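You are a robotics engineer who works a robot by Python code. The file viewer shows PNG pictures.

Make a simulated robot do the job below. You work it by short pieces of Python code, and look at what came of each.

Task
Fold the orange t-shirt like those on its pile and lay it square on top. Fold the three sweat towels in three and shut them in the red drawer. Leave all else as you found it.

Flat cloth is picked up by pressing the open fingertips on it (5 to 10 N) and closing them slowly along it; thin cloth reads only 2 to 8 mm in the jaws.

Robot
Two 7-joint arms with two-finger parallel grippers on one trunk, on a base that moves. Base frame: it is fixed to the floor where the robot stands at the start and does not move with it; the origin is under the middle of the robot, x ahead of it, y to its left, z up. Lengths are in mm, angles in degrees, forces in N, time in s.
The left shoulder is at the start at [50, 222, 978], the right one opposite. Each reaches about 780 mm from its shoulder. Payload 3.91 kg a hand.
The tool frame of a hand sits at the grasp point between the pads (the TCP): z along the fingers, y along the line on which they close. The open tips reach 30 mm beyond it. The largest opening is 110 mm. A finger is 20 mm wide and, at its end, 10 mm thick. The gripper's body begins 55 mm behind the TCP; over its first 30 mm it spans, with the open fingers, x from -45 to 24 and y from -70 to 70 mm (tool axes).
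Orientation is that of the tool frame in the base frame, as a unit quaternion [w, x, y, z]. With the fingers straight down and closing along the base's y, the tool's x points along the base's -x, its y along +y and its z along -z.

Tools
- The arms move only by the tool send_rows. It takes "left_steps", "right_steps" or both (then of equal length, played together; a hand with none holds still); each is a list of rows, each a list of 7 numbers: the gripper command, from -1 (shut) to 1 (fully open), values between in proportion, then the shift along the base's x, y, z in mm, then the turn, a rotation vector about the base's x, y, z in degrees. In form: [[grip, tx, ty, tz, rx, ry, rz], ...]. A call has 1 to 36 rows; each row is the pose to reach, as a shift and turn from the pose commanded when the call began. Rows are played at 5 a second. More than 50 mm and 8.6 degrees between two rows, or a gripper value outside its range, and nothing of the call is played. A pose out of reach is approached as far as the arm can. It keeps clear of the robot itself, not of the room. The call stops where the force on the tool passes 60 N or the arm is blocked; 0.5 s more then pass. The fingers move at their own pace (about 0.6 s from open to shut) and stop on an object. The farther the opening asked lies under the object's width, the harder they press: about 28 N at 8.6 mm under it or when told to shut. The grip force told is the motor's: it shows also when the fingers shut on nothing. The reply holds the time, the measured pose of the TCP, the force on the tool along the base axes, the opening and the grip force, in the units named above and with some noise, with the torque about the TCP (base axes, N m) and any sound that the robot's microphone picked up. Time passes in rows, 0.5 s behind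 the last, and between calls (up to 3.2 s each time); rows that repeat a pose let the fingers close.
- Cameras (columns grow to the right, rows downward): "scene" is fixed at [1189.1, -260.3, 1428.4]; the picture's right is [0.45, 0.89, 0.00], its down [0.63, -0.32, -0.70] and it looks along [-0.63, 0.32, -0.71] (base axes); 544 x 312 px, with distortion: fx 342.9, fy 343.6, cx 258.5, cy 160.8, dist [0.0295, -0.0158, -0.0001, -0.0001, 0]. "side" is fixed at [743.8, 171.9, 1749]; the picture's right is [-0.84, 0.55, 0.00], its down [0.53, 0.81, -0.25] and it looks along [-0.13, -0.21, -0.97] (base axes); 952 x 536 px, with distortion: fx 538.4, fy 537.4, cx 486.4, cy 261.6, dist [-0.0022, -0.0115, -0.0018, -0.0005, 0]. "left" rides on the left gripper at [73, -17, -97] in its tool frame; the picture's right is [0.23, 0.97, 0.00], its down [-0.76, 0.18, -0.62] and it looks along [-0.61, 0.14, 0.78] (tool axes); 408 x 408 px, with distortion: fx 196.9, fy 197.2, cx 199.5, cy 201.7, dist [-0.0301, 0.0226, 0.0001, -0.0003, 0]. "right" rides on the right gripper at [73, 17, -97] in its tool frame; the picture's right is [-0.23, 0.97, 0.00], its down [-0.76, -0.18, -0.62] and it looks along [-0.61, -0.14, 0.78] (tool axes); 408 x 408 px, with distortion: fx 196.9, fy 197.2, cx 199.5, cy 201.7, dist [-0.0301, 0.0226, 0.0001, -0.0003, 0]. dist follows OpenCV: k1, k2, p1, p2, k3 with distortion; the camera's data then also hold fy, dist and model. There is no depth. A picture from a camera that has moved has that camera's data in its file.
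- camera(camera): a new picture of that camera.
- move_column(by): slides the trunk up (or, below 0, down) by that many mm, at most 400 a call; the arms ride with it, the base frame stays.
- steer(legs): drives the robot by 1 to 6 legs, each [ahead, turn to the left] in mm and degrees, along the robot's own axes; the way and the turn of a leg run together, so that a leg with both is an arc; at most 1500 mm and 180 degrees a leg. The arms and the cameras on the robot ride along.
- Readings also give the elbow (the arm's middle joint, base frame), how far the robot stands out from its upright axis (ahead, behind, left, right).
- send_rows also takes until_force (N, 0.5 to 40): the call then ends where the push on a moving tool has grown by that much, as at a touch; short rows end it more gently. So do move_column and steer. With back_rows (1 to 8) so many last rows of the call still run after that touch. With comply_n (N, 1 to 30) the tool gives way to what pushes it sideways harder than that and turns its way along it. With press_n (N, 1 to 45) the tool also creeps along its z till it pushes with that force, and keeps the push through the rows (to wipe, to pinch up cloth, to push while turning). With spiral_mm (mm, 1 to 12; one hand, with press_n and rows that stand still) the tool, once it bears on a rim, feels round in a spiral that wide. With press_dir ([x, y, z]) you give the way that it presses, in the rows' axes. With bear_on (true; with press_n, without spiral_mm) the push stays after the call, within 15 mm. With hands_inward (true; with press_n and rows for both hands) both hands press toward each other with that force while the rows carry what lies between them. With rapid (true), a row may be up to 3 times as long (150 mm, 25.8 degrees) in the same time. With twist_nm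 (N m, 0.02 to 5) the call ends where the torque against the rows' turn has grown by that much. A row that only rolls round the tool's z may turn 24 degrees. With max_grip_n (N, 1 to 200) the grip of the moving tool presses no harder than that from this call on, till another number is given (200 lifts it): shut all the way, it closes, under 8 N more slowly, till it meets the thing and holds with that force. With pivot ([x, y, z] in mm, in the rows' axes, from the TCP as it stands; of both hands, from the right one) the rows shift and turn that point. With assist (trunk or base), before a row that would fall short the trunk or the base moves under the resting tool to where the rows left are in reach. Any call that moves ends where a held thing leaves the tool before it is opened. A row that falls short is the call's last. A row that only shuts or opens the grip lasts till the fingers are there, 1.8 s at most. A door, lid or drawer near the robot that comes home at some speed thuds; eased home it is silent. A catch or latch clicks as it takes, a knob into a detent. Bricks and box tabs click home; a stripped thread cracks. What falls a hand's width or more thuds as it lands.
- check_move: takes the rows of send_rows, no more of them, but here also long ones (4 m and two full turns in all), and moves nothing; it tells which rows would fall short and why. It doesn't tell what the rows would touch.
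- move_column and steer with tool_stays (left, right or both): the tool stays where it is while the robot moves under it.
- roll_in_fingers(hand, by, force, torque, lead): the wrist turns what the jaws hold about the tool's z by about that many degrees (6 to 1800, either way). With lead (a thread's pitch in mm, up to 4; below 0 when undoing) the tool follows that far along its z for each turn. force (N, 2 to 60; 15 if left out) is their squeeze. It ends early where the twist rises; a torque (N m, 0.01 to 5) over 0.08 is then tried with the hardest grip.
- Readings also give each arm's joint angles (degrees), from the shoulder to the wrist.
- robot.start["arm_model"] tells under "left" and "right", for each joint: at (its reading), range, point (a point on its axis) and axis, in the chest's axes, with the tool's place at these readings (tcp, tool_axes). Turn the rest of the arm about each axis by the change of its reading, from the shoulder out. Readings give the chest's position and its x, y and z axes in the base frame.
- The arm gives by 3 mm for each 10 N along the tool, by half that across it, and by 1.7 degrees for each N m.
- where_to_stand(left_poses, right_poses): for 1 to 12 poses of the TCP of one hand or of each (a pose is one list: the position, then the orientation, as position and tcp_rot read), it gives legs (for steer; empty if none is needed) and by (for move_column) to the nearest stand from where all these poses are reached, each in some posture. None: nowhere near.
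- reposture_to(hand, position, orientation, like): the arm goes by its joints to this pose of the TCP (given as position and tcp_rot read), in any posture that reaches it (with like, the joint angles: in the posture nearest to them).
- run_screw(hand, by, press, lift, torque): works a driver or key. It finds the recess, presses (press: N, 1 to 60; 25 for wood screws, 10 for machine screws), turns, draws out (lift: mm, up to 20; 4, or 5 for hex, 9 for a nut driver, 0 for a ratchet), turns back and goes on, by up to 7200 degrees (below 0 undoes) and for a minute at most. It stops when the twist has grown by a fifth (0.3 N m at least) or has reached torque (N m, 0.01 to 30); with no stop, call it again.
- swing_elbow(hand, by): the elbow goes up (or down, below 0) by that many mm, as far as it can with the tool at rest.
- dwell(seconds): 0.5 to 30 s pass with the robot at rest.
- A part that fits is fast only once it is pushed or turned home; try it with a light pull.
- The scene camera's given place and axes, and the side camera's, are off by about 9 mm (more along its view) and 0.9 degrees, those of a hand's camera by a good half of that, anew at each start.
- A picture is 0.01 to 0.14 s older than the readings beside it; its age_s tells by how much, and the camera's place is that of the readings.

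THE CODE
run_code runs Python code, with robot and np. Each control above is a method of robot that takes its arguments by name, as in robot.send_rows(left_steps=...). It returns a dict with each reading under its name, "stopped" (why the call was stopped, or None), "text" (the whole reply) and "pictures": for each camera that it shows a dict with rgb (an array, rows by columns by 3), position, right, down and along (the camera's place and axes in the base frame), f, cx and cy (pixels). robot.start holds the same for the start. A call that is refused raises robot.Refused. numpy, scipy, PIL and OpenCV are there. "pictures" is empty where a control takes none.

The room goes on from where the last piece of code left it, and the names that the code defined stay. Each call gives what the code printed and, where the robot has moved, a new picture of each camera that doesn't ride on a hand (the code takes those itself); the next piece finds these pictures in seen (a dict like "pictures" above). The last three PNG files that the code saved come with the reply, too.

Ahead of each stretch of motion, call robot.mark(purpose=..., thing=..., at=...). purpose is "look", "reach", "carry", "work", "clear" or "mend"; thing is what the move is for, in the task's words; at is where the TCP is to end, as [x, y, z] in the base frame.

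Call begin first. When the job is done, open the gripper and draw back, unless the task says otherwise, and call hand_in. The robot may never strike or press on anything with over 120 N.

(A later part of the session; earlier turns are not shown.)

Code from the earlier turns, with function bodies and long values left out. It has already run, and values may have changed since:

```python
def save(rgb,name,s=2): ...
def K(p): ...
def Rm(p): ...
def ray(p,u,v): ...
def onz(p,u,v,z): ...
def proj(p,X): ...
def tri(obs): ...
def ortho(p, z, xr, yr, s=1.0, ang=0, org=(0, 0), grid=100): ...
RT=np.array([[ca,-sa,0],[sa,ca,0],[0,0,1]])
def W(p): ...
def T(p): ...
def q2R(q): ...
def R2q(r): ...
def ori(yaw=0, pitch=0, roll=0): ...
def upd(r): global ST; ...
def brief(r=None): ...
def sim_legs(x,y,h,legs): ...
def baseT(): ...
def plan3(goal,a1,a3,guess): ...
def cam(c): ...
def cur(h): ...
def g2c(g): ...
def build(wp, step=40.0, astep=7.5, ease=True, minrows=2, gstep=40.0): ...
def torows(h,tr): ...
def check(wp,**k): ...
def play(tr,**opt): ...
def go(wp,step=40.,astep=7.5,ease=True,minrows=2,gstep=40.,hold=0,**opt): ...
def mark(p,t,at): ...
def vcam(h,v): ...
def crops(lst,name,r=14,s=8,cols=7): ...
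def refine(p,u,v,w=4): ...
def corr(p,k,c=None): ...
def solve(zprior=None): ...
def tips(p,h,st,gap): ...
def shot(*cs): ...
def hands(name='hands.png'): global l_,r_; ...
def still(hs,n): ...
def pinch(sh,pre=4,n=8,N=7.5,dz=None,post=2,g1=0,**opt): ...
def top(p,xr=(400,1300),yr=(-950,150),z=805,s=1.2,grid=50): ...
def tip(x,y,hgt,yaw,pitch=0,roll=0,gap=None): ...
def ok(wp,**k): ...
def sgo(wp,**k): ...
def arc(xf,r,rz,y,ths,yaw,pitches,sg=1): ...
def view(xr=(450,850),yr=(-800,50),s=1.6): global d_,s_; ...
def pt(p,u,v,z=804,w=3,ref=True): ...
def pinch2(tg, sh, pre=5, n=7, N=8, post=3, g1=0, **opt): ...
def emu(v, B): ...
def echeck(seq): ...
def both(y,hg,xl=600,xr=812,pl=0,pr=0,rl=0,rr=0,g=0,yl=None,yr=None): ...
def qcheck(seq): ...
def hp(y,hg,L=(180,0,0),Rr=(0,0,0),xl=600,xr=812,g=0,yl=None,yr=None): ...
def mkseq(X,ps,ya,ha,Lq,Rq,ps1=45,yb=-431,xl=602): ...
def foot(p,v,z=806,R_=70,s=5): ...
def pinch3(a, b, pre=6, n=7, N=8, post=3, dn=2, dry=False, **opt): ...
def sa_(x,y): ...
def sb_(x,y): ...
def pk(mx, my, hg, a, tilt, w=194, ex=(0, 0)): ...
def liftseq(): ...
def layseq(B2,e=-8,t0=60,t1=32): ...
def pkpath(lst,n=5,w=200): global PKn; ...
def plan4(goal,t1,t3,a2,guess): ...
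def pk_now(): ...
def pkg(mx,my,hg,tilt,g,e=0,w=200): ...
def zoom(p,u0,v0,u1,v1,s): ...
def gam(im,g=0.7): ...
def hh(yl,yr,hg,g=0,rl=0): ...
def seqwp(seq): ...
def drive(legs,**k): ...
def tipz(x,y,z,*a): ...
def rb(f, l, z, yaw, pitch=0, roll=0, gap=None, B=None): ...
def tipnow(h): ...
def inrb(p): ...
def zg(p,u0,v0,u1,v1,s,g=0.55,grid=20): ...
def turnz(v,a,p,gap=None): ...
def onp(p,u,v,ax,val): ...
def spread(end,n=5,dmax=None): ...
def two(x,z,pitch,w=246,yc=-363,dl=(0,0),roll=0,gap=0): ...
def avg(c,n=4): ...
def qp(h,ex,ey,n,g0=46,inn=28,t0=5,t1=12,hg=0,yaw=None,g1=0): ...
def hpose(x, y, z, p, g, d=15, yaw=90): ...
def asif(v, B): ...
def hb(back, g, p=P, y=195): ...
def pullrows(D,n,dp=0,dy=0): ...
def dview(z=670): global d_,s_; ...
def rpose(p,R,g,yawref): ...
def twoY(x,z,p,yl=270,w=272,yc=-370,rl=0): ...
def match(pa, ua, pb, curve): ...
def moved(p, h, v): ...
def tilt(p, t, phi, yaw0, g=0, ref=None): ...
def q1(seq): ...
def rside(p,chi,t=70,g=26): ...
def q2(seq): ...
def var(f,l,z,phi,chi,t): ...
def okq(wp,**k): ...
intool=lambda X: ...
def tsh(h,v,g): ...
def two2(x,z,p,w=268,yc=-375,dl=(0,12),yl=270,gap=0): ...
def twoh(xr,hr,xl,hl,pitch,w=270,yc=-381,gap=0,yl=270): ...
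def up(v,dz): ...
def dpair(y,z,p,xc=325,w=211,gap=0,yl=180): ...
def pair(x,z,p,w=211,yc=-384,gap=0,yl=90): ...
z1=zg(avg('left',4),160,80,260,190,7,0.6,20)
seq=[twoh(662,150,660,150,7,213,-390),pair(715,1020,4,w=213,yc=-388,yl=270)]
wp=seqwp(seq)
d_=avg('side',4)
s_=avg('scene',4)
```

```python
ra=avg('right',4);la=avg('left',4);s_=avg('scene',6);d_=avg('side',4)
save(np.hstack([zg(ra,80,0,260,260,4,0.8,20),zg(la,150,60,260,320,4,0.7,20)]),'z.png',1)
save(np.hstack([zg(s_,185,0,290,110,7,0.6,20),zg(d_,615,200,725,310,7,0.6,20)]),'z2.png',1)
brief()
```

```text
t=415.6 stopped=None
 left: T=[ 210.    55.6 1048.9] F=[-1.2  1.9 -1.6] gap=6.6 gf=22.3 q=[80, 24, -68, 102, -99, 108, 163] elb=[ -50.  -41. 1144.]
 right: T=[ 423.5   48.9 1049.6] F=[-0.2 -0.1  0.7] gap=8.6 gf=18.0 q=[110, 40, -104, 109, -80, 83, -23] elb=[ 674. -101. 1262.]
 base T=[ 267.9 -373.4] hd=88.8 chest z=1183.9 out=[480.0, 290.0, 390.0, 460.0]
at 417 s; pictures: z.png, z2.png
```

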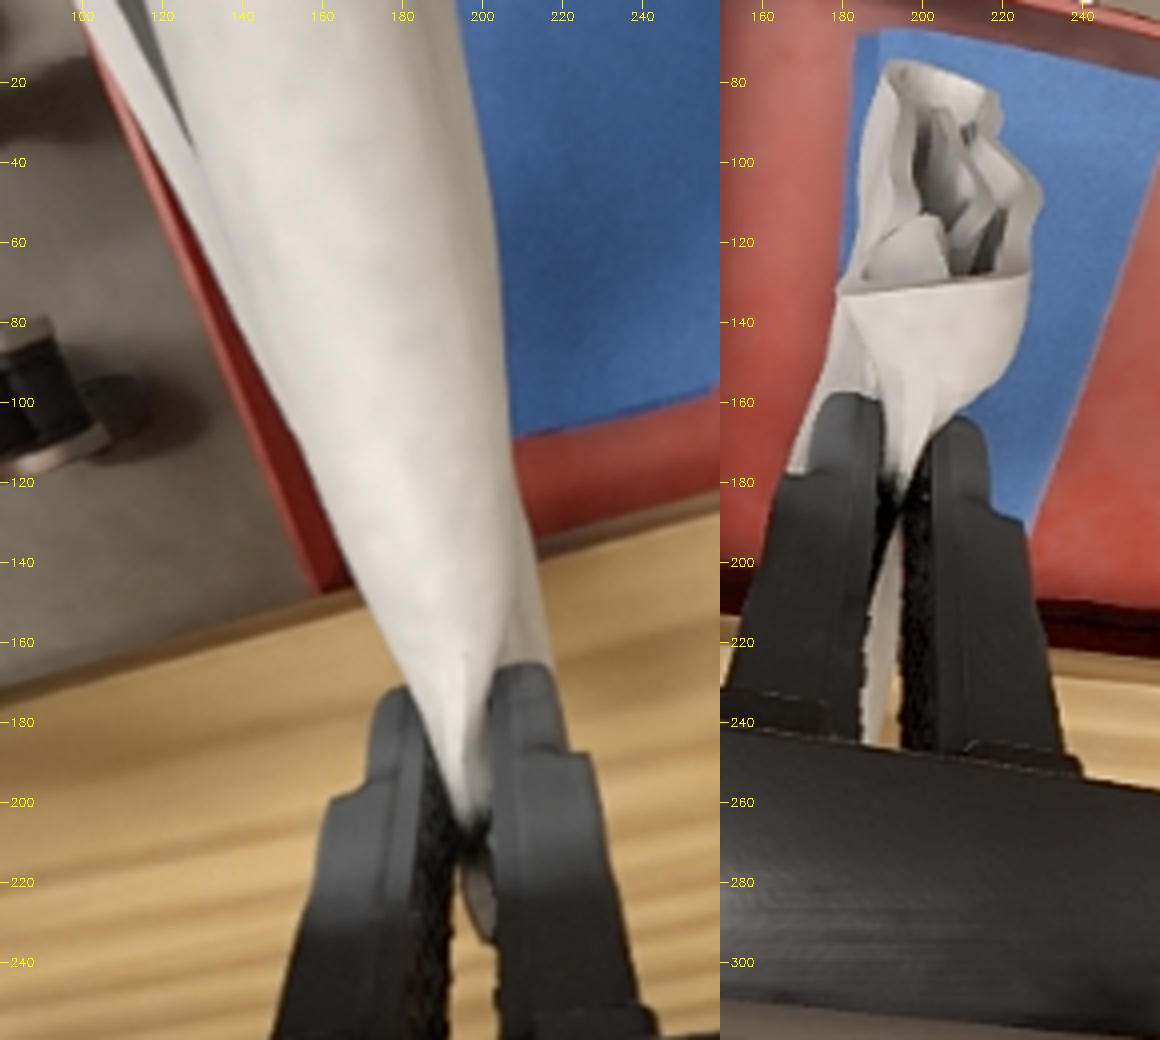

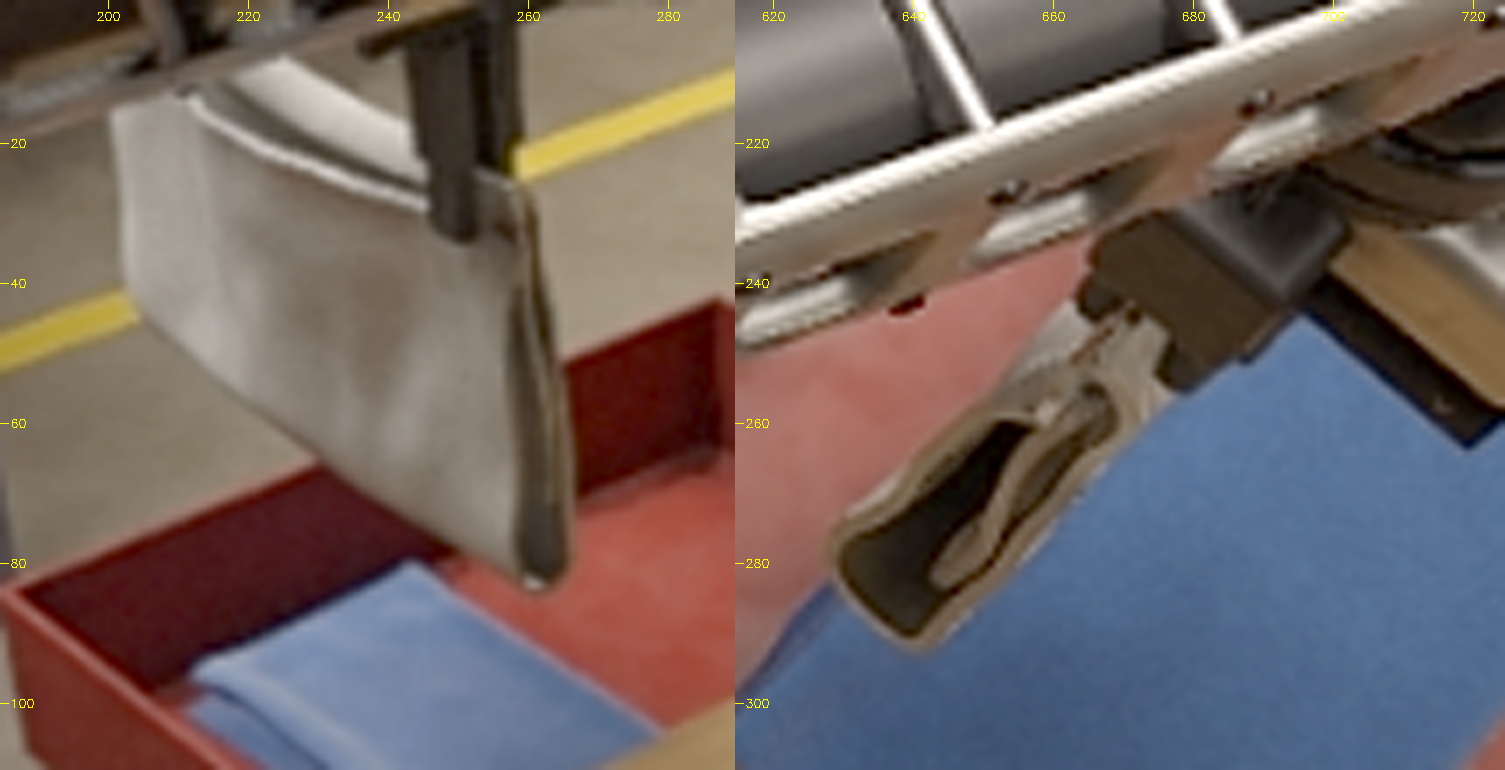

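```python
seq=[dpair(y,z,p,xc=323,w=213,yl=360) for y,z,p in [(145,962,4),(210,885,7),(218,838,9),(194,801,12),(140,754,14),(99,721,15),(85,707,15)]]
wp=seqwp(seq)
mark('carry','white sweat towel',seq[-1]['left'])
r=sgo(wp,step=28)
dview(700)
```

```text
18 rows: every row is in reach
t=420.9 stopped=None
 left: T=[216.3  76.7 736.2] F=[ 1.4  0.2 -1.2] gap=6.6 gf=22.6 q=[53, 21, -90, 83, -139, 69, 163] elb=[ -32.  -89. 1010.]
 right: T=[429.9  77.2 735.6] F=[-0.5  0.3  0.6] gap=8.6 gf=18.8 q=[75, 29, -121, 89, -125, 48, -10] elb=[ 630.  -73. 1101.]
 base T=[ 267.9 -373.4] hd=88.8 chest z=1181.7 out=[490.0, 290.0, 370.0, 430.0]
at 421 s; pictures: scene, side, hands.png, a.png
```

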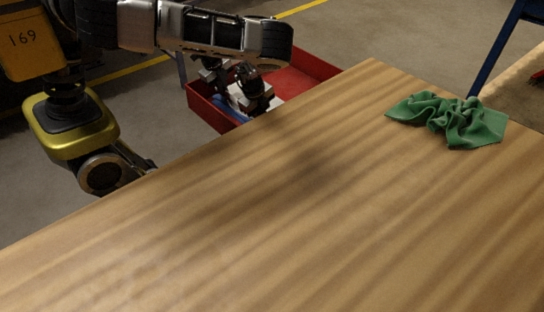

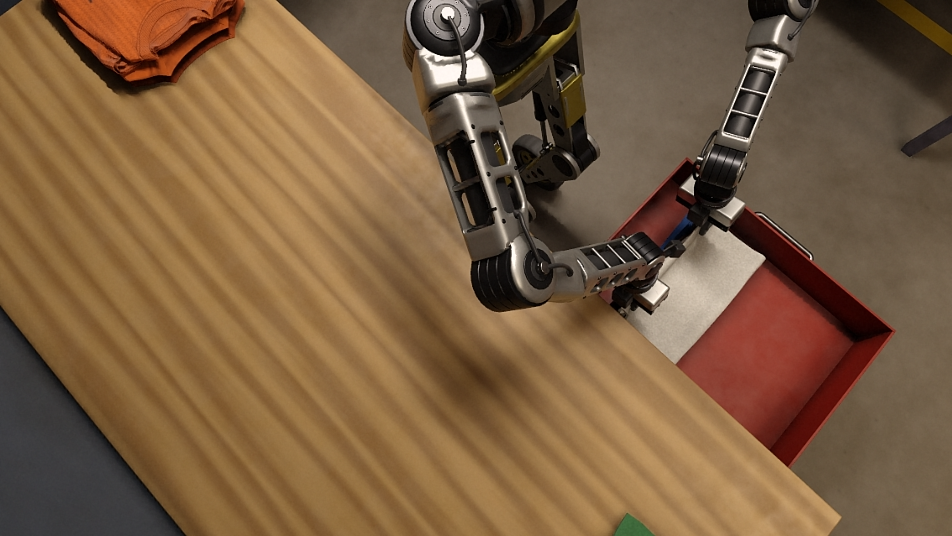

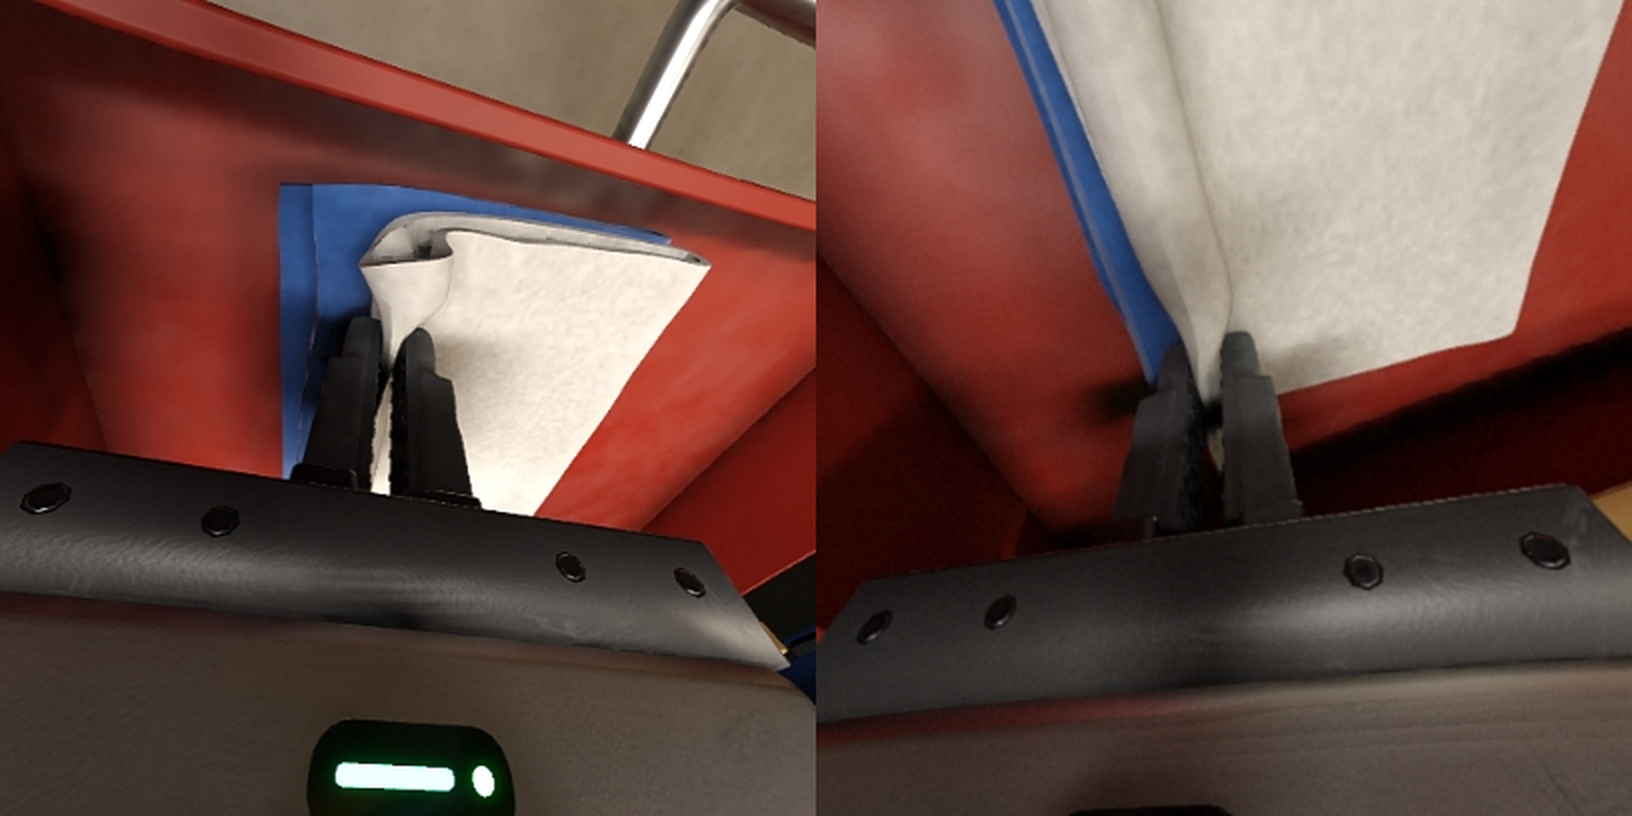

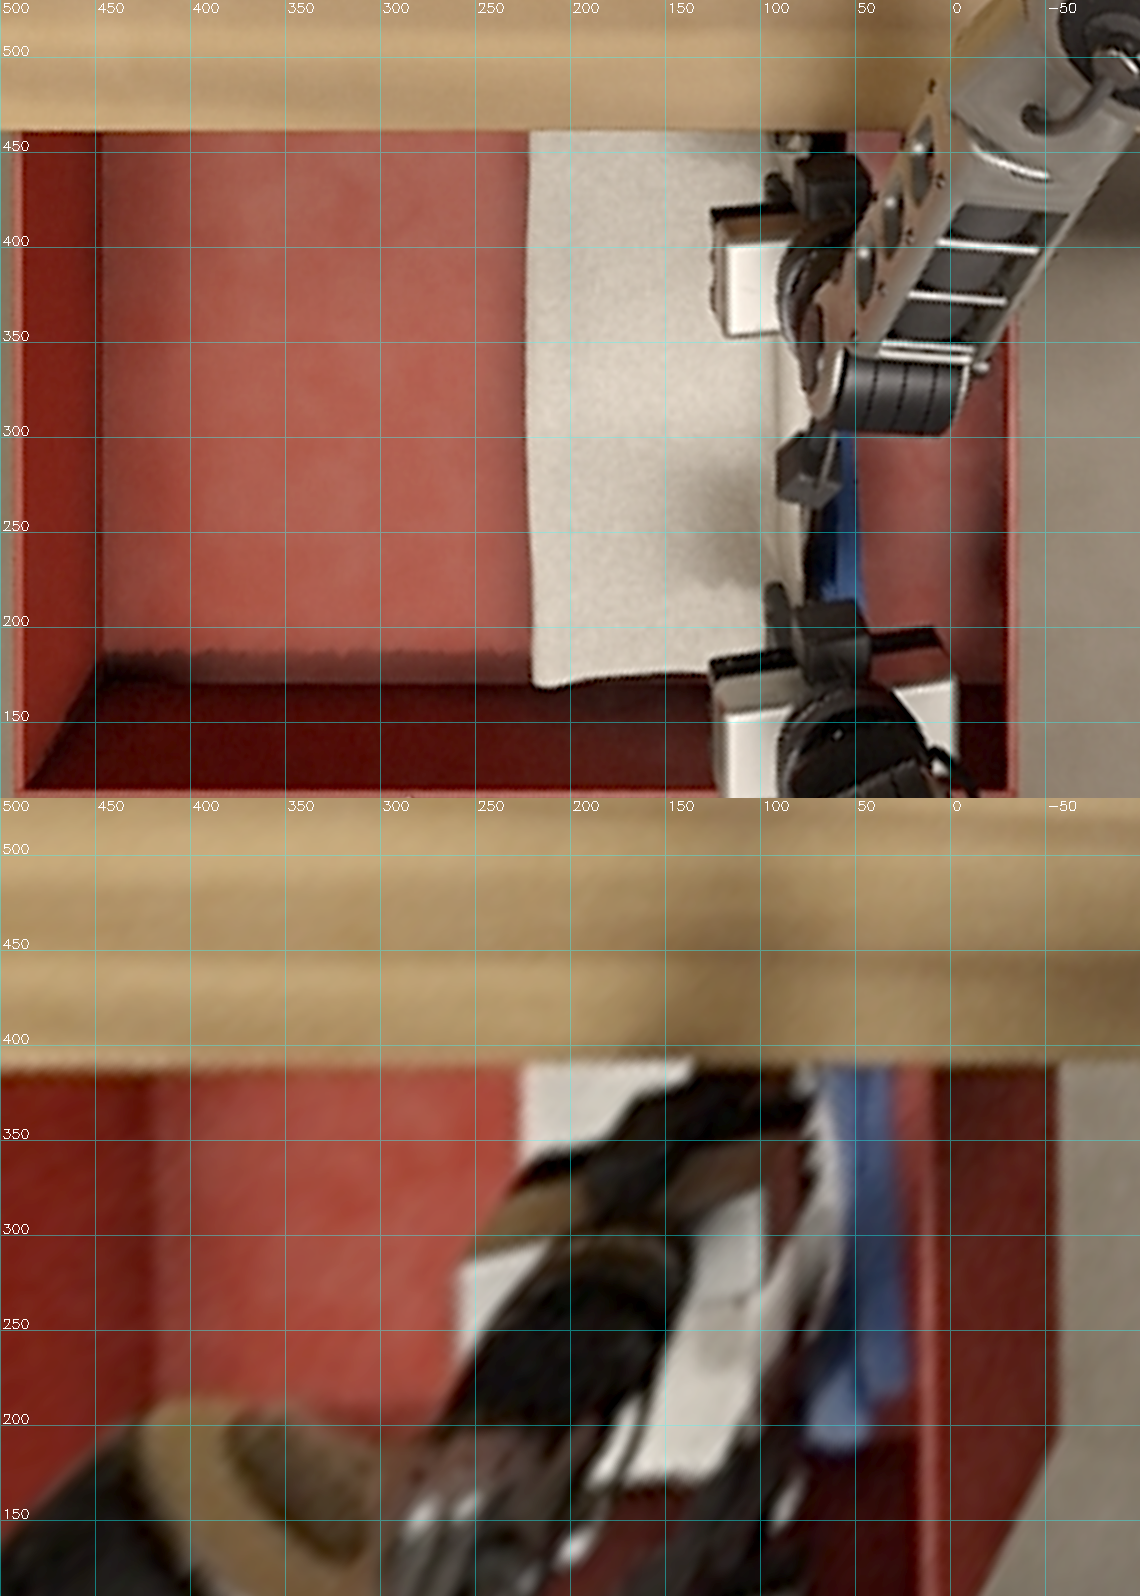

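```python
seq=[dpair(y,z,p,xc=323,w=213,yl=360,gap=g) for y,z,p,g in [(82,711,13,24),(75,719,8,48),(67,760,5,48),(70,840,5,48)]]
wp=seqwp(seq)
mark('clear','white sweat towel',seq[-1]['left'])
r=sgo(wp,step=26,gstep=16)
dview(700)
```

```text
9 rows: every row is in reach
t=423.2 stopped=None
 left: T=[216.8  67.5 870.6] F=[-0.2  1.4 -3.1] gap=48.2 gf=0.0 q=[65, 24, -82, 95, -118, 88, 160] elb=[ -49.  -62. 1070.]
 right: T=[428.4  67.4 870.9] F=[-0.5 -1.1  0.1] gap=48.0 gf=0.0 q=[92, 35, -117, 101, -99, 62, -22] elb=[ 656.  -76. 1185.]
 base T=[ 267.9 -373.4] hd=88.8 chest z=1185.0 out=[490.0, 290.0, 390.0, 450.0]
at 423 s; pictures: scene, side, hands.png, a.png
```

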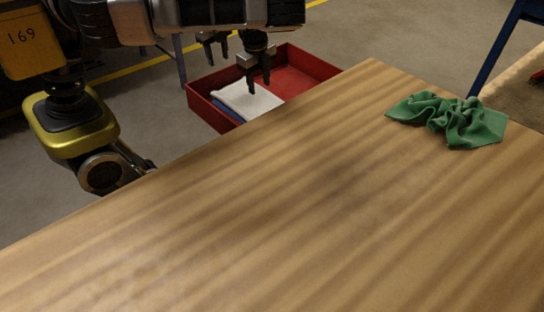

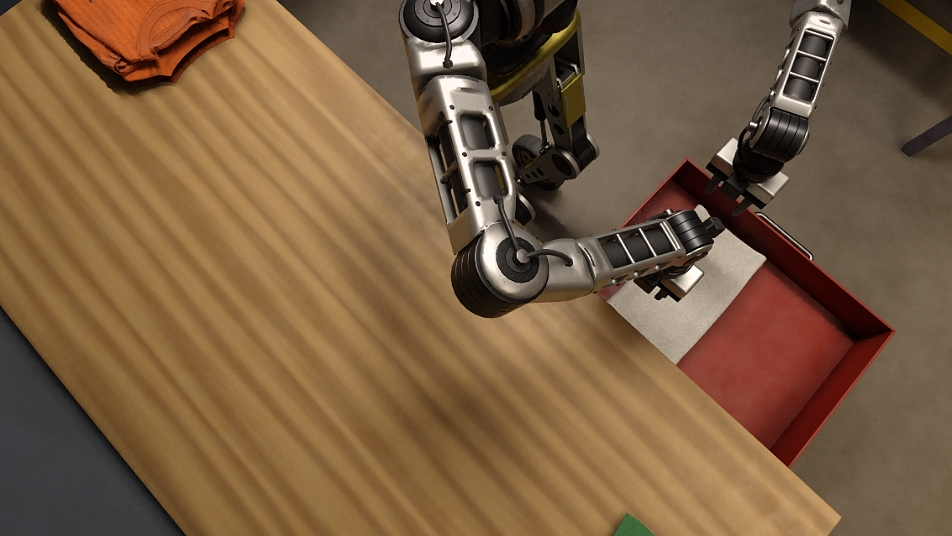

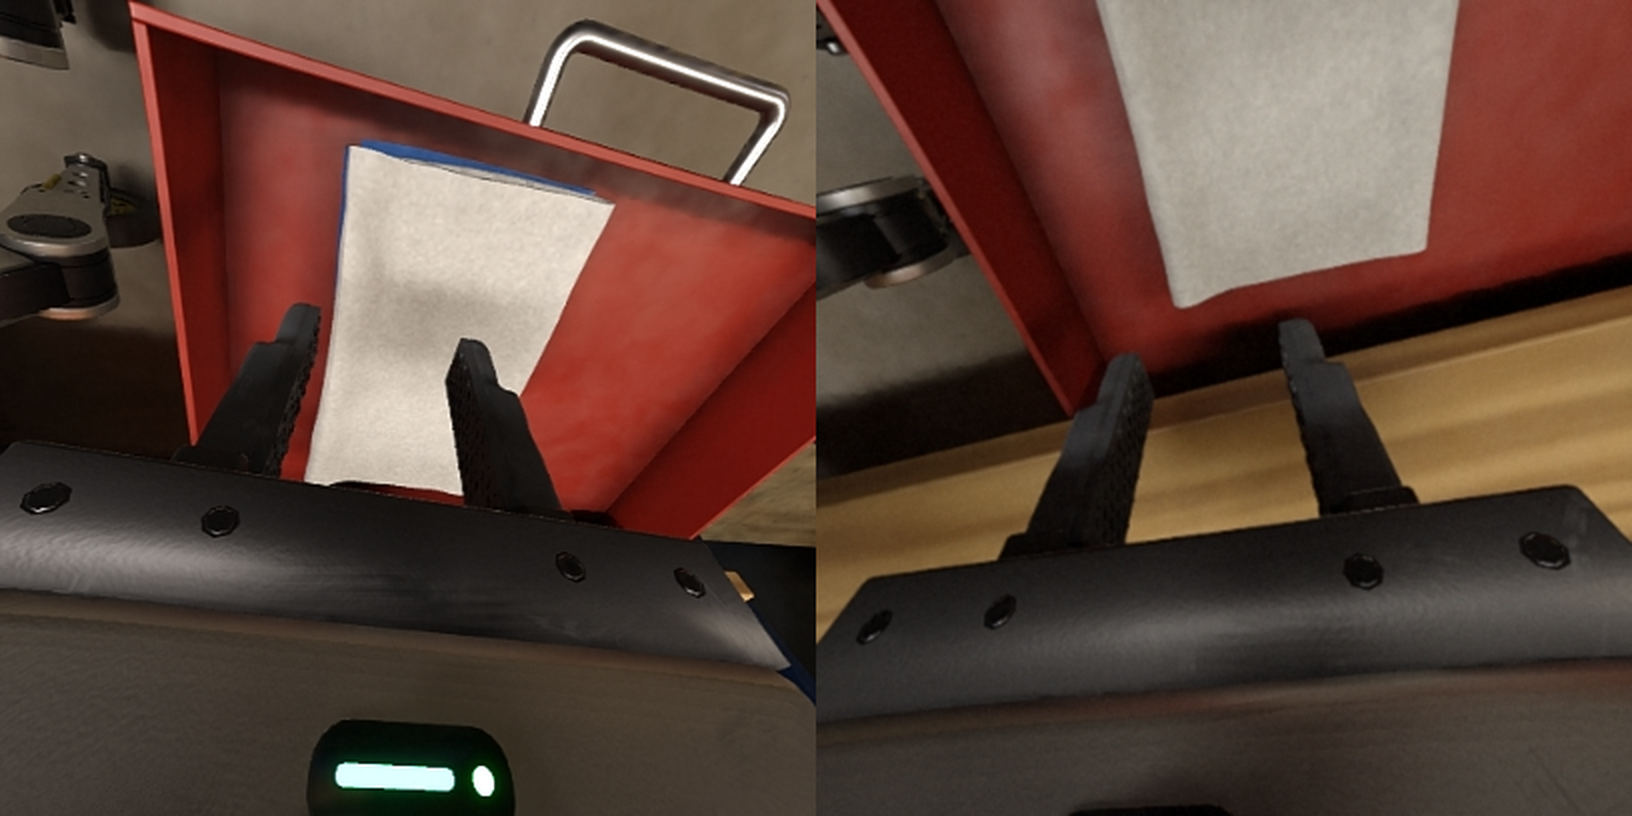

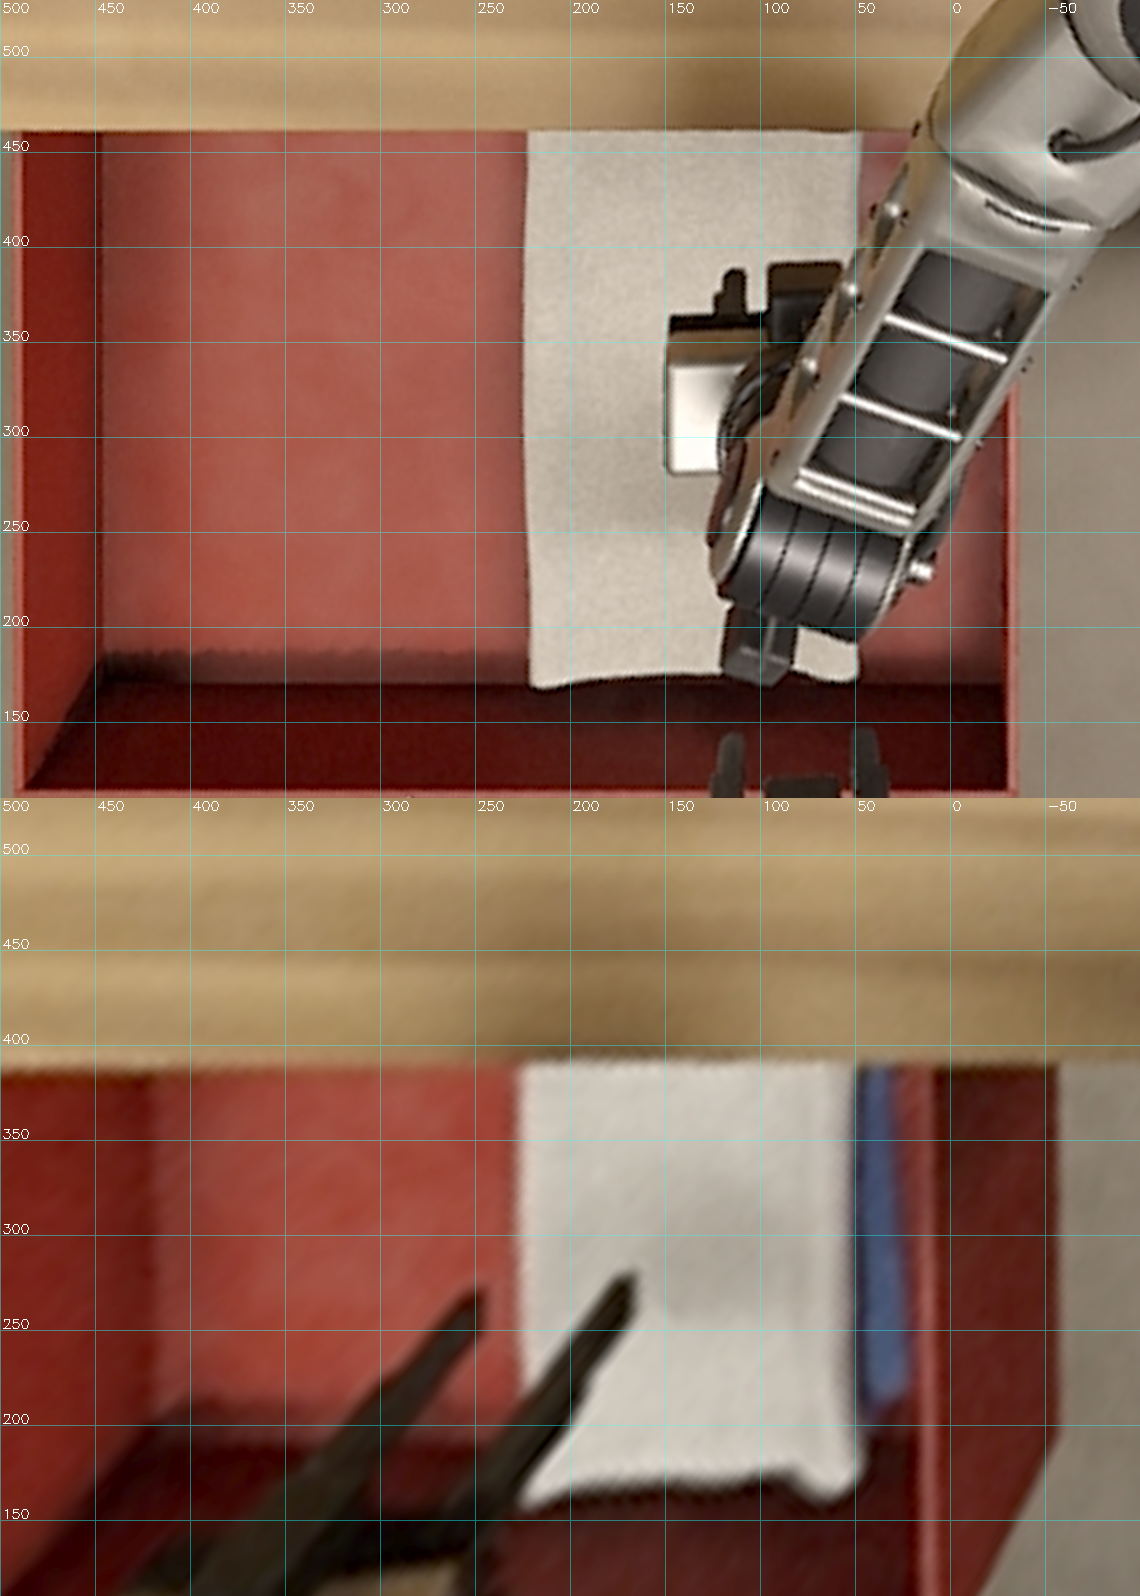

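```python
la=avg('left',4);s_=avg('scene',8);d_=avg('side',4)
save(zg(la,160,55,320,120,9,0.8,20),'z.png',1)
save(zg(s_,370,75,520,165,10,0.7,10),'z2.png',1)
save(gam(top(s_,xr=(650,1050),yr=(230,620),z=806,s=2.6),0.7),'a.png',1)
```

```text
at 423 s; pictures: z.png, z2.png, a.png
```

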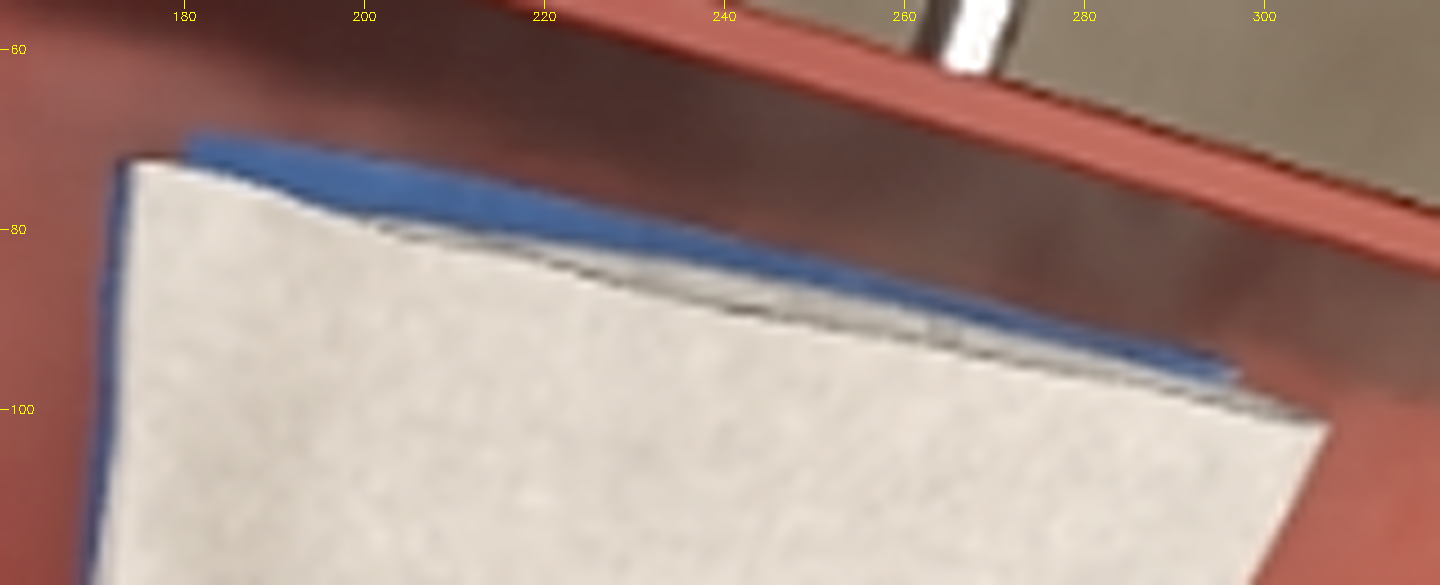

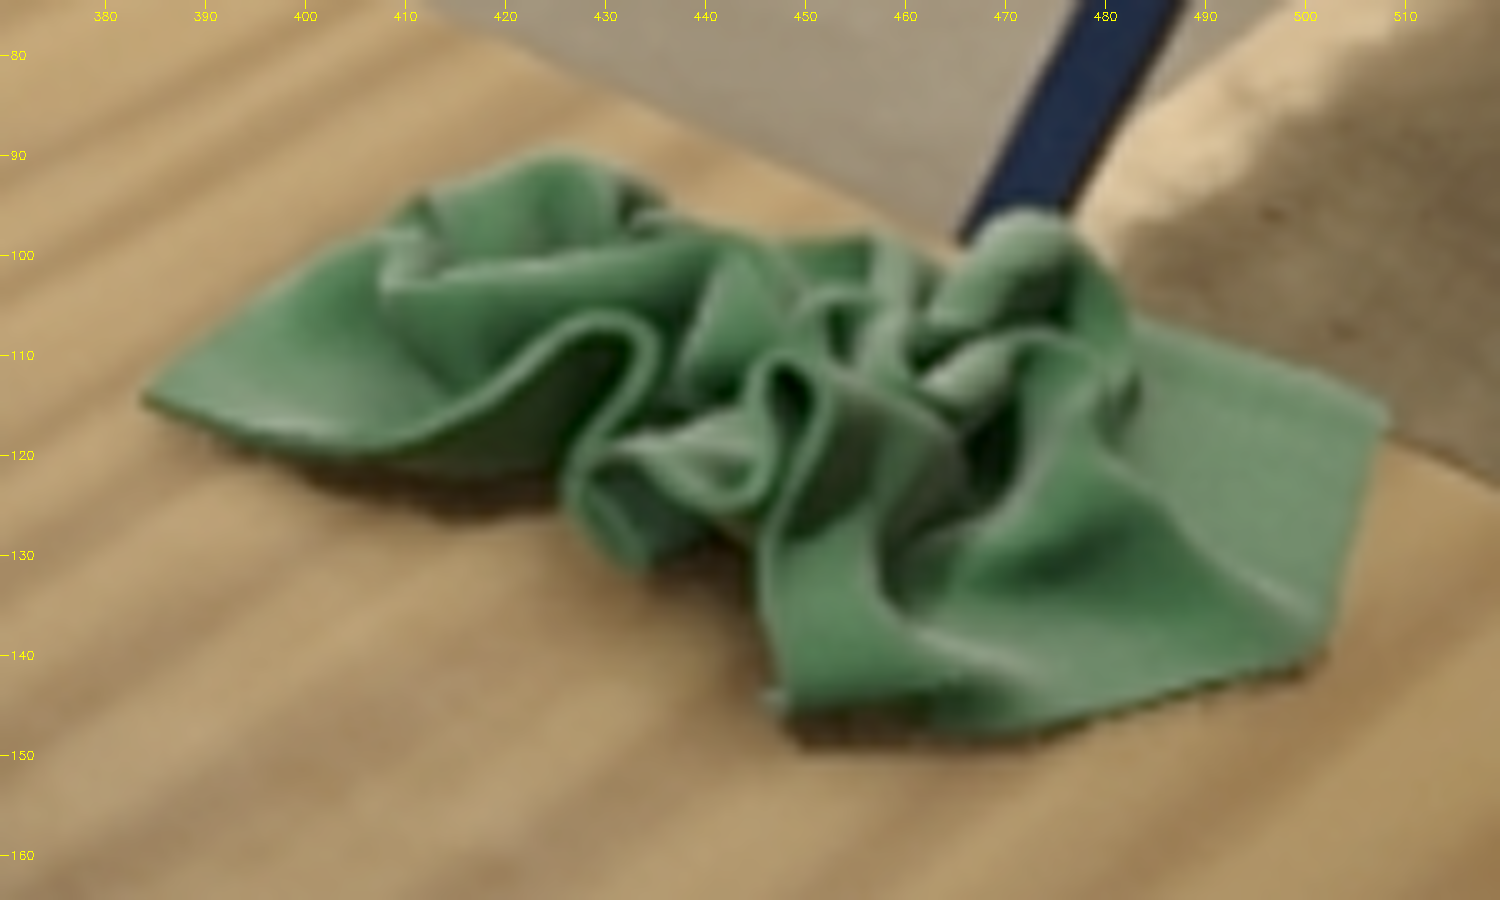

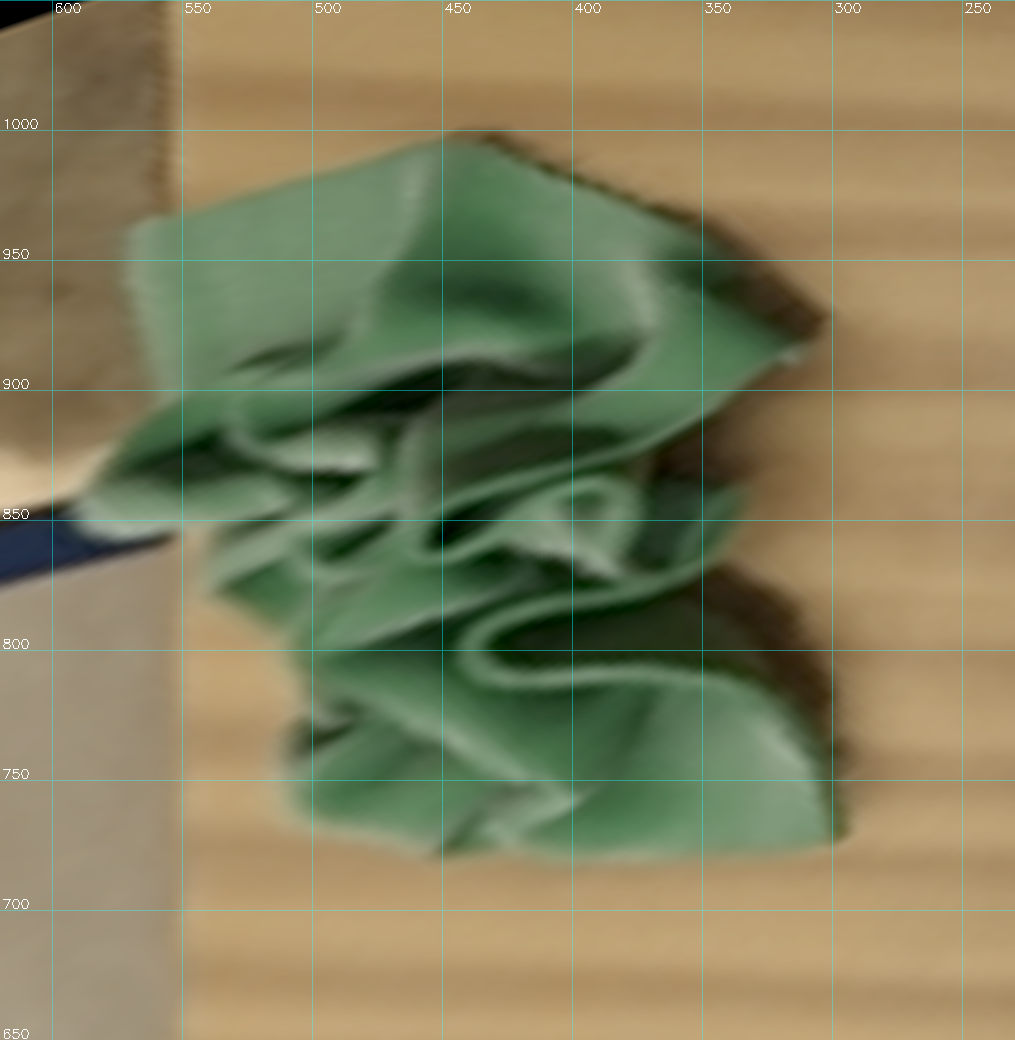

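```python
save(np.hstack([zg(s_,10,70,190,210,5,0.5,20),zg(d_,460,20,640,230,10/3,0.5,20)[:700]]) if False else zg(s_,10,70,190,210,6,0.5,20),'z.png',1)
save(zg(d_,450,10,650,240,5,0.5,20),'z2.png',1)
A=qp('right',725,315,180,g0=46,inn=28,t0=5,t1=12)
print(np.round(A,1))
b=baseT()
def addroll(v,ro):
    # lean about the fingertip
    t=np.array(v[:3])+30*(RT.T@ori(*v[3:6]).as_matrix()[:,2])
    return tipz(*t,v[3],v[4],v[5]+ro,v[6])
for fw in (40,70,100,130):
    B=(b[0]+fw*np.cos(np.radians(b[2])),b[1]+fw*np.sin(np.radians(b[2])),b[2])
    print(fw,[q2([(B,{'right':tipz(560,120,930,-45,10,10,46)}),(B,{'right':addroll(up(A[0],30),ro+8)})]+[(B,{'right':addroll(a,ro)}) for a in A]) for ro in (0,8,15,22)])
```

```text
[[727.4 315.  856.8 -90.    5.   -0.   46. ]
 [727.4 315.  837.8 -90.    5.   -0.   46. ]
 [743.8 315.  837.  -90.   12.    0.    0. ]]
40 ['the arm is s', 'the arm is s', 'the arm is s', 'the arm is s']
70 ['the arm is s', 'the arm is s', 'ok', 'ok']
100 ['the arm is s', 'ok', 'ok', 'ok']
130 ['ok', 'ok', 'ok', 'ok']
at 423 s; pictures: scene, side, z.png, z2.png
```

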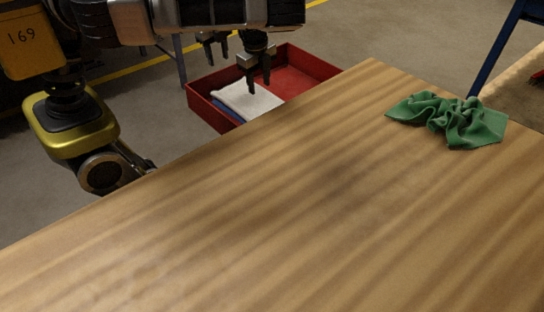

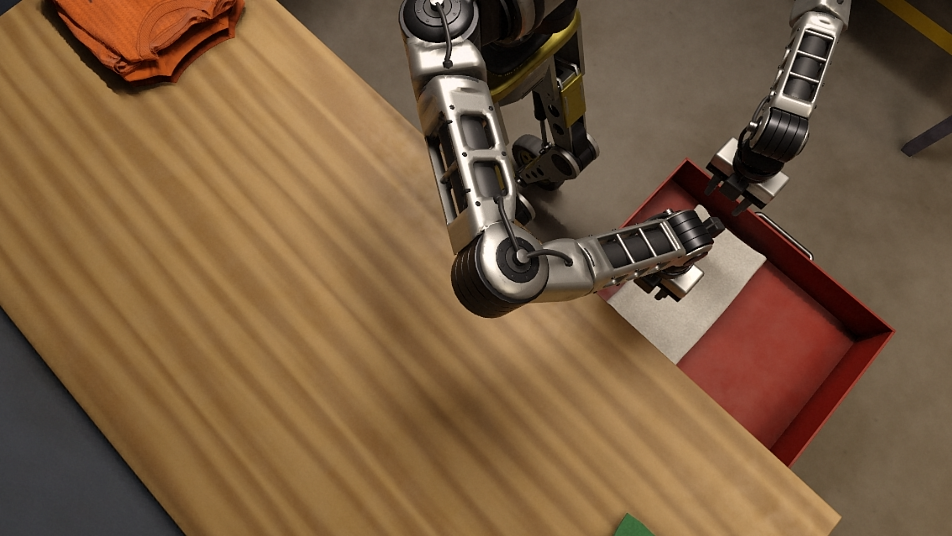

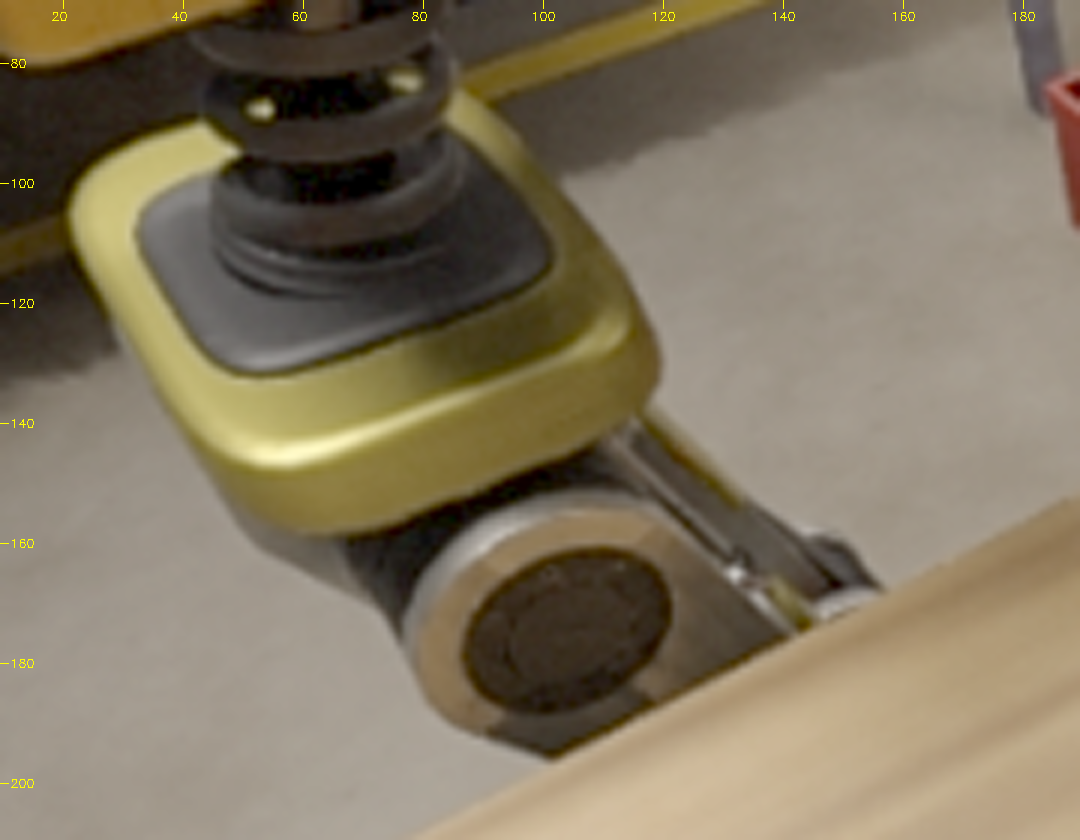

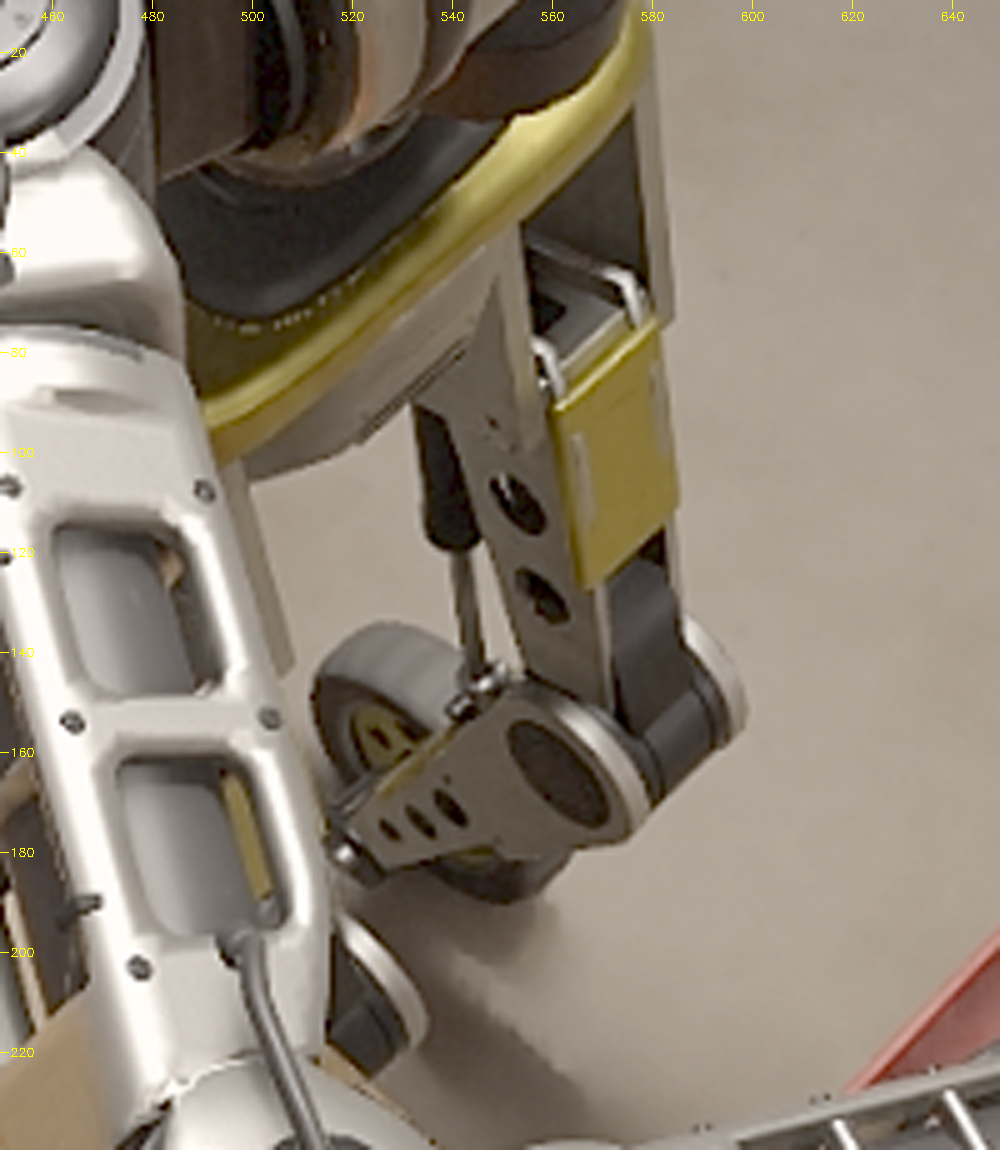

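```python
print('knee',[np.round(onp(d_,561,164,0,x)) for x in (170,185,200)])
print('knee front',[np.round(onp(d_,590,162,0,x)) for x in (130,150)])
print('hip',[np.round(onp(s_,104,174,0,x)) for x in (430,450)])
print('pelvis front corner',[np.round(onp(s_,119,131,0,x)) for x in (400,420)])
B1=(b[0]+135*np.cos(np.radians(b[2])),b[1]+135*np.sin(np.radians(b[2])),b[2]);print(B1)
B2=(B1[0]-2.3,B1[1]-112,b[2]);B3=(285,-340,0)
pre=[(B1,{'right':tipz(560,120,930,-45,10,10,46)}),(B1,{'right':addroll(up(A[0],30),8)})]+[(B1,{'right':a}) for a in A]
for xe,ye in [(760,-150),(770,-200),(780,-250)]:
    s=pre+[(B1,{'right':tip(760,200,40,-90,20,0,0)}),(B1,{'right':tip(xe,ye+112,45,-90,25,0,0)}),(B2,{'right':tip(xe,ye,45,-90,25,0,0)})]
    s2=s+[((B2[0]+k*(B3[0]-B2[0]),B2[1]+k*(B3[1]-B2[1]),B2[2]*(1-k)),{'right':tip(xe,ye,45,-90,25,0,0)}) for k in (0.25,0.5,0.75,1)]
    print(xe,ye,q2(s),q2(s2))
```

```text
knee [array([ 170., -279.,  387.]), array([ 185., -271.,  422.]), array([ 200., -264.,  456.])]
knee front [array([ 130., -219.,  428.]), array([ 150., -212.,  470.])]
hip [array([ 430., -426.,  805.]), array([ 450., -429.,  823.])]
pelvis front corner [array([ 400., -352.,  881.]), array([ 420., -356.,  897.])]
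(np.float64(270.750593888696), np.float64(-238.4708873262739), np.float64(88.8))
760 -150 ok  the arm wou
770 -200 ok  the arm wou
780 -250 ok  the arm wou
at 423 s; pictures: scene, side
```

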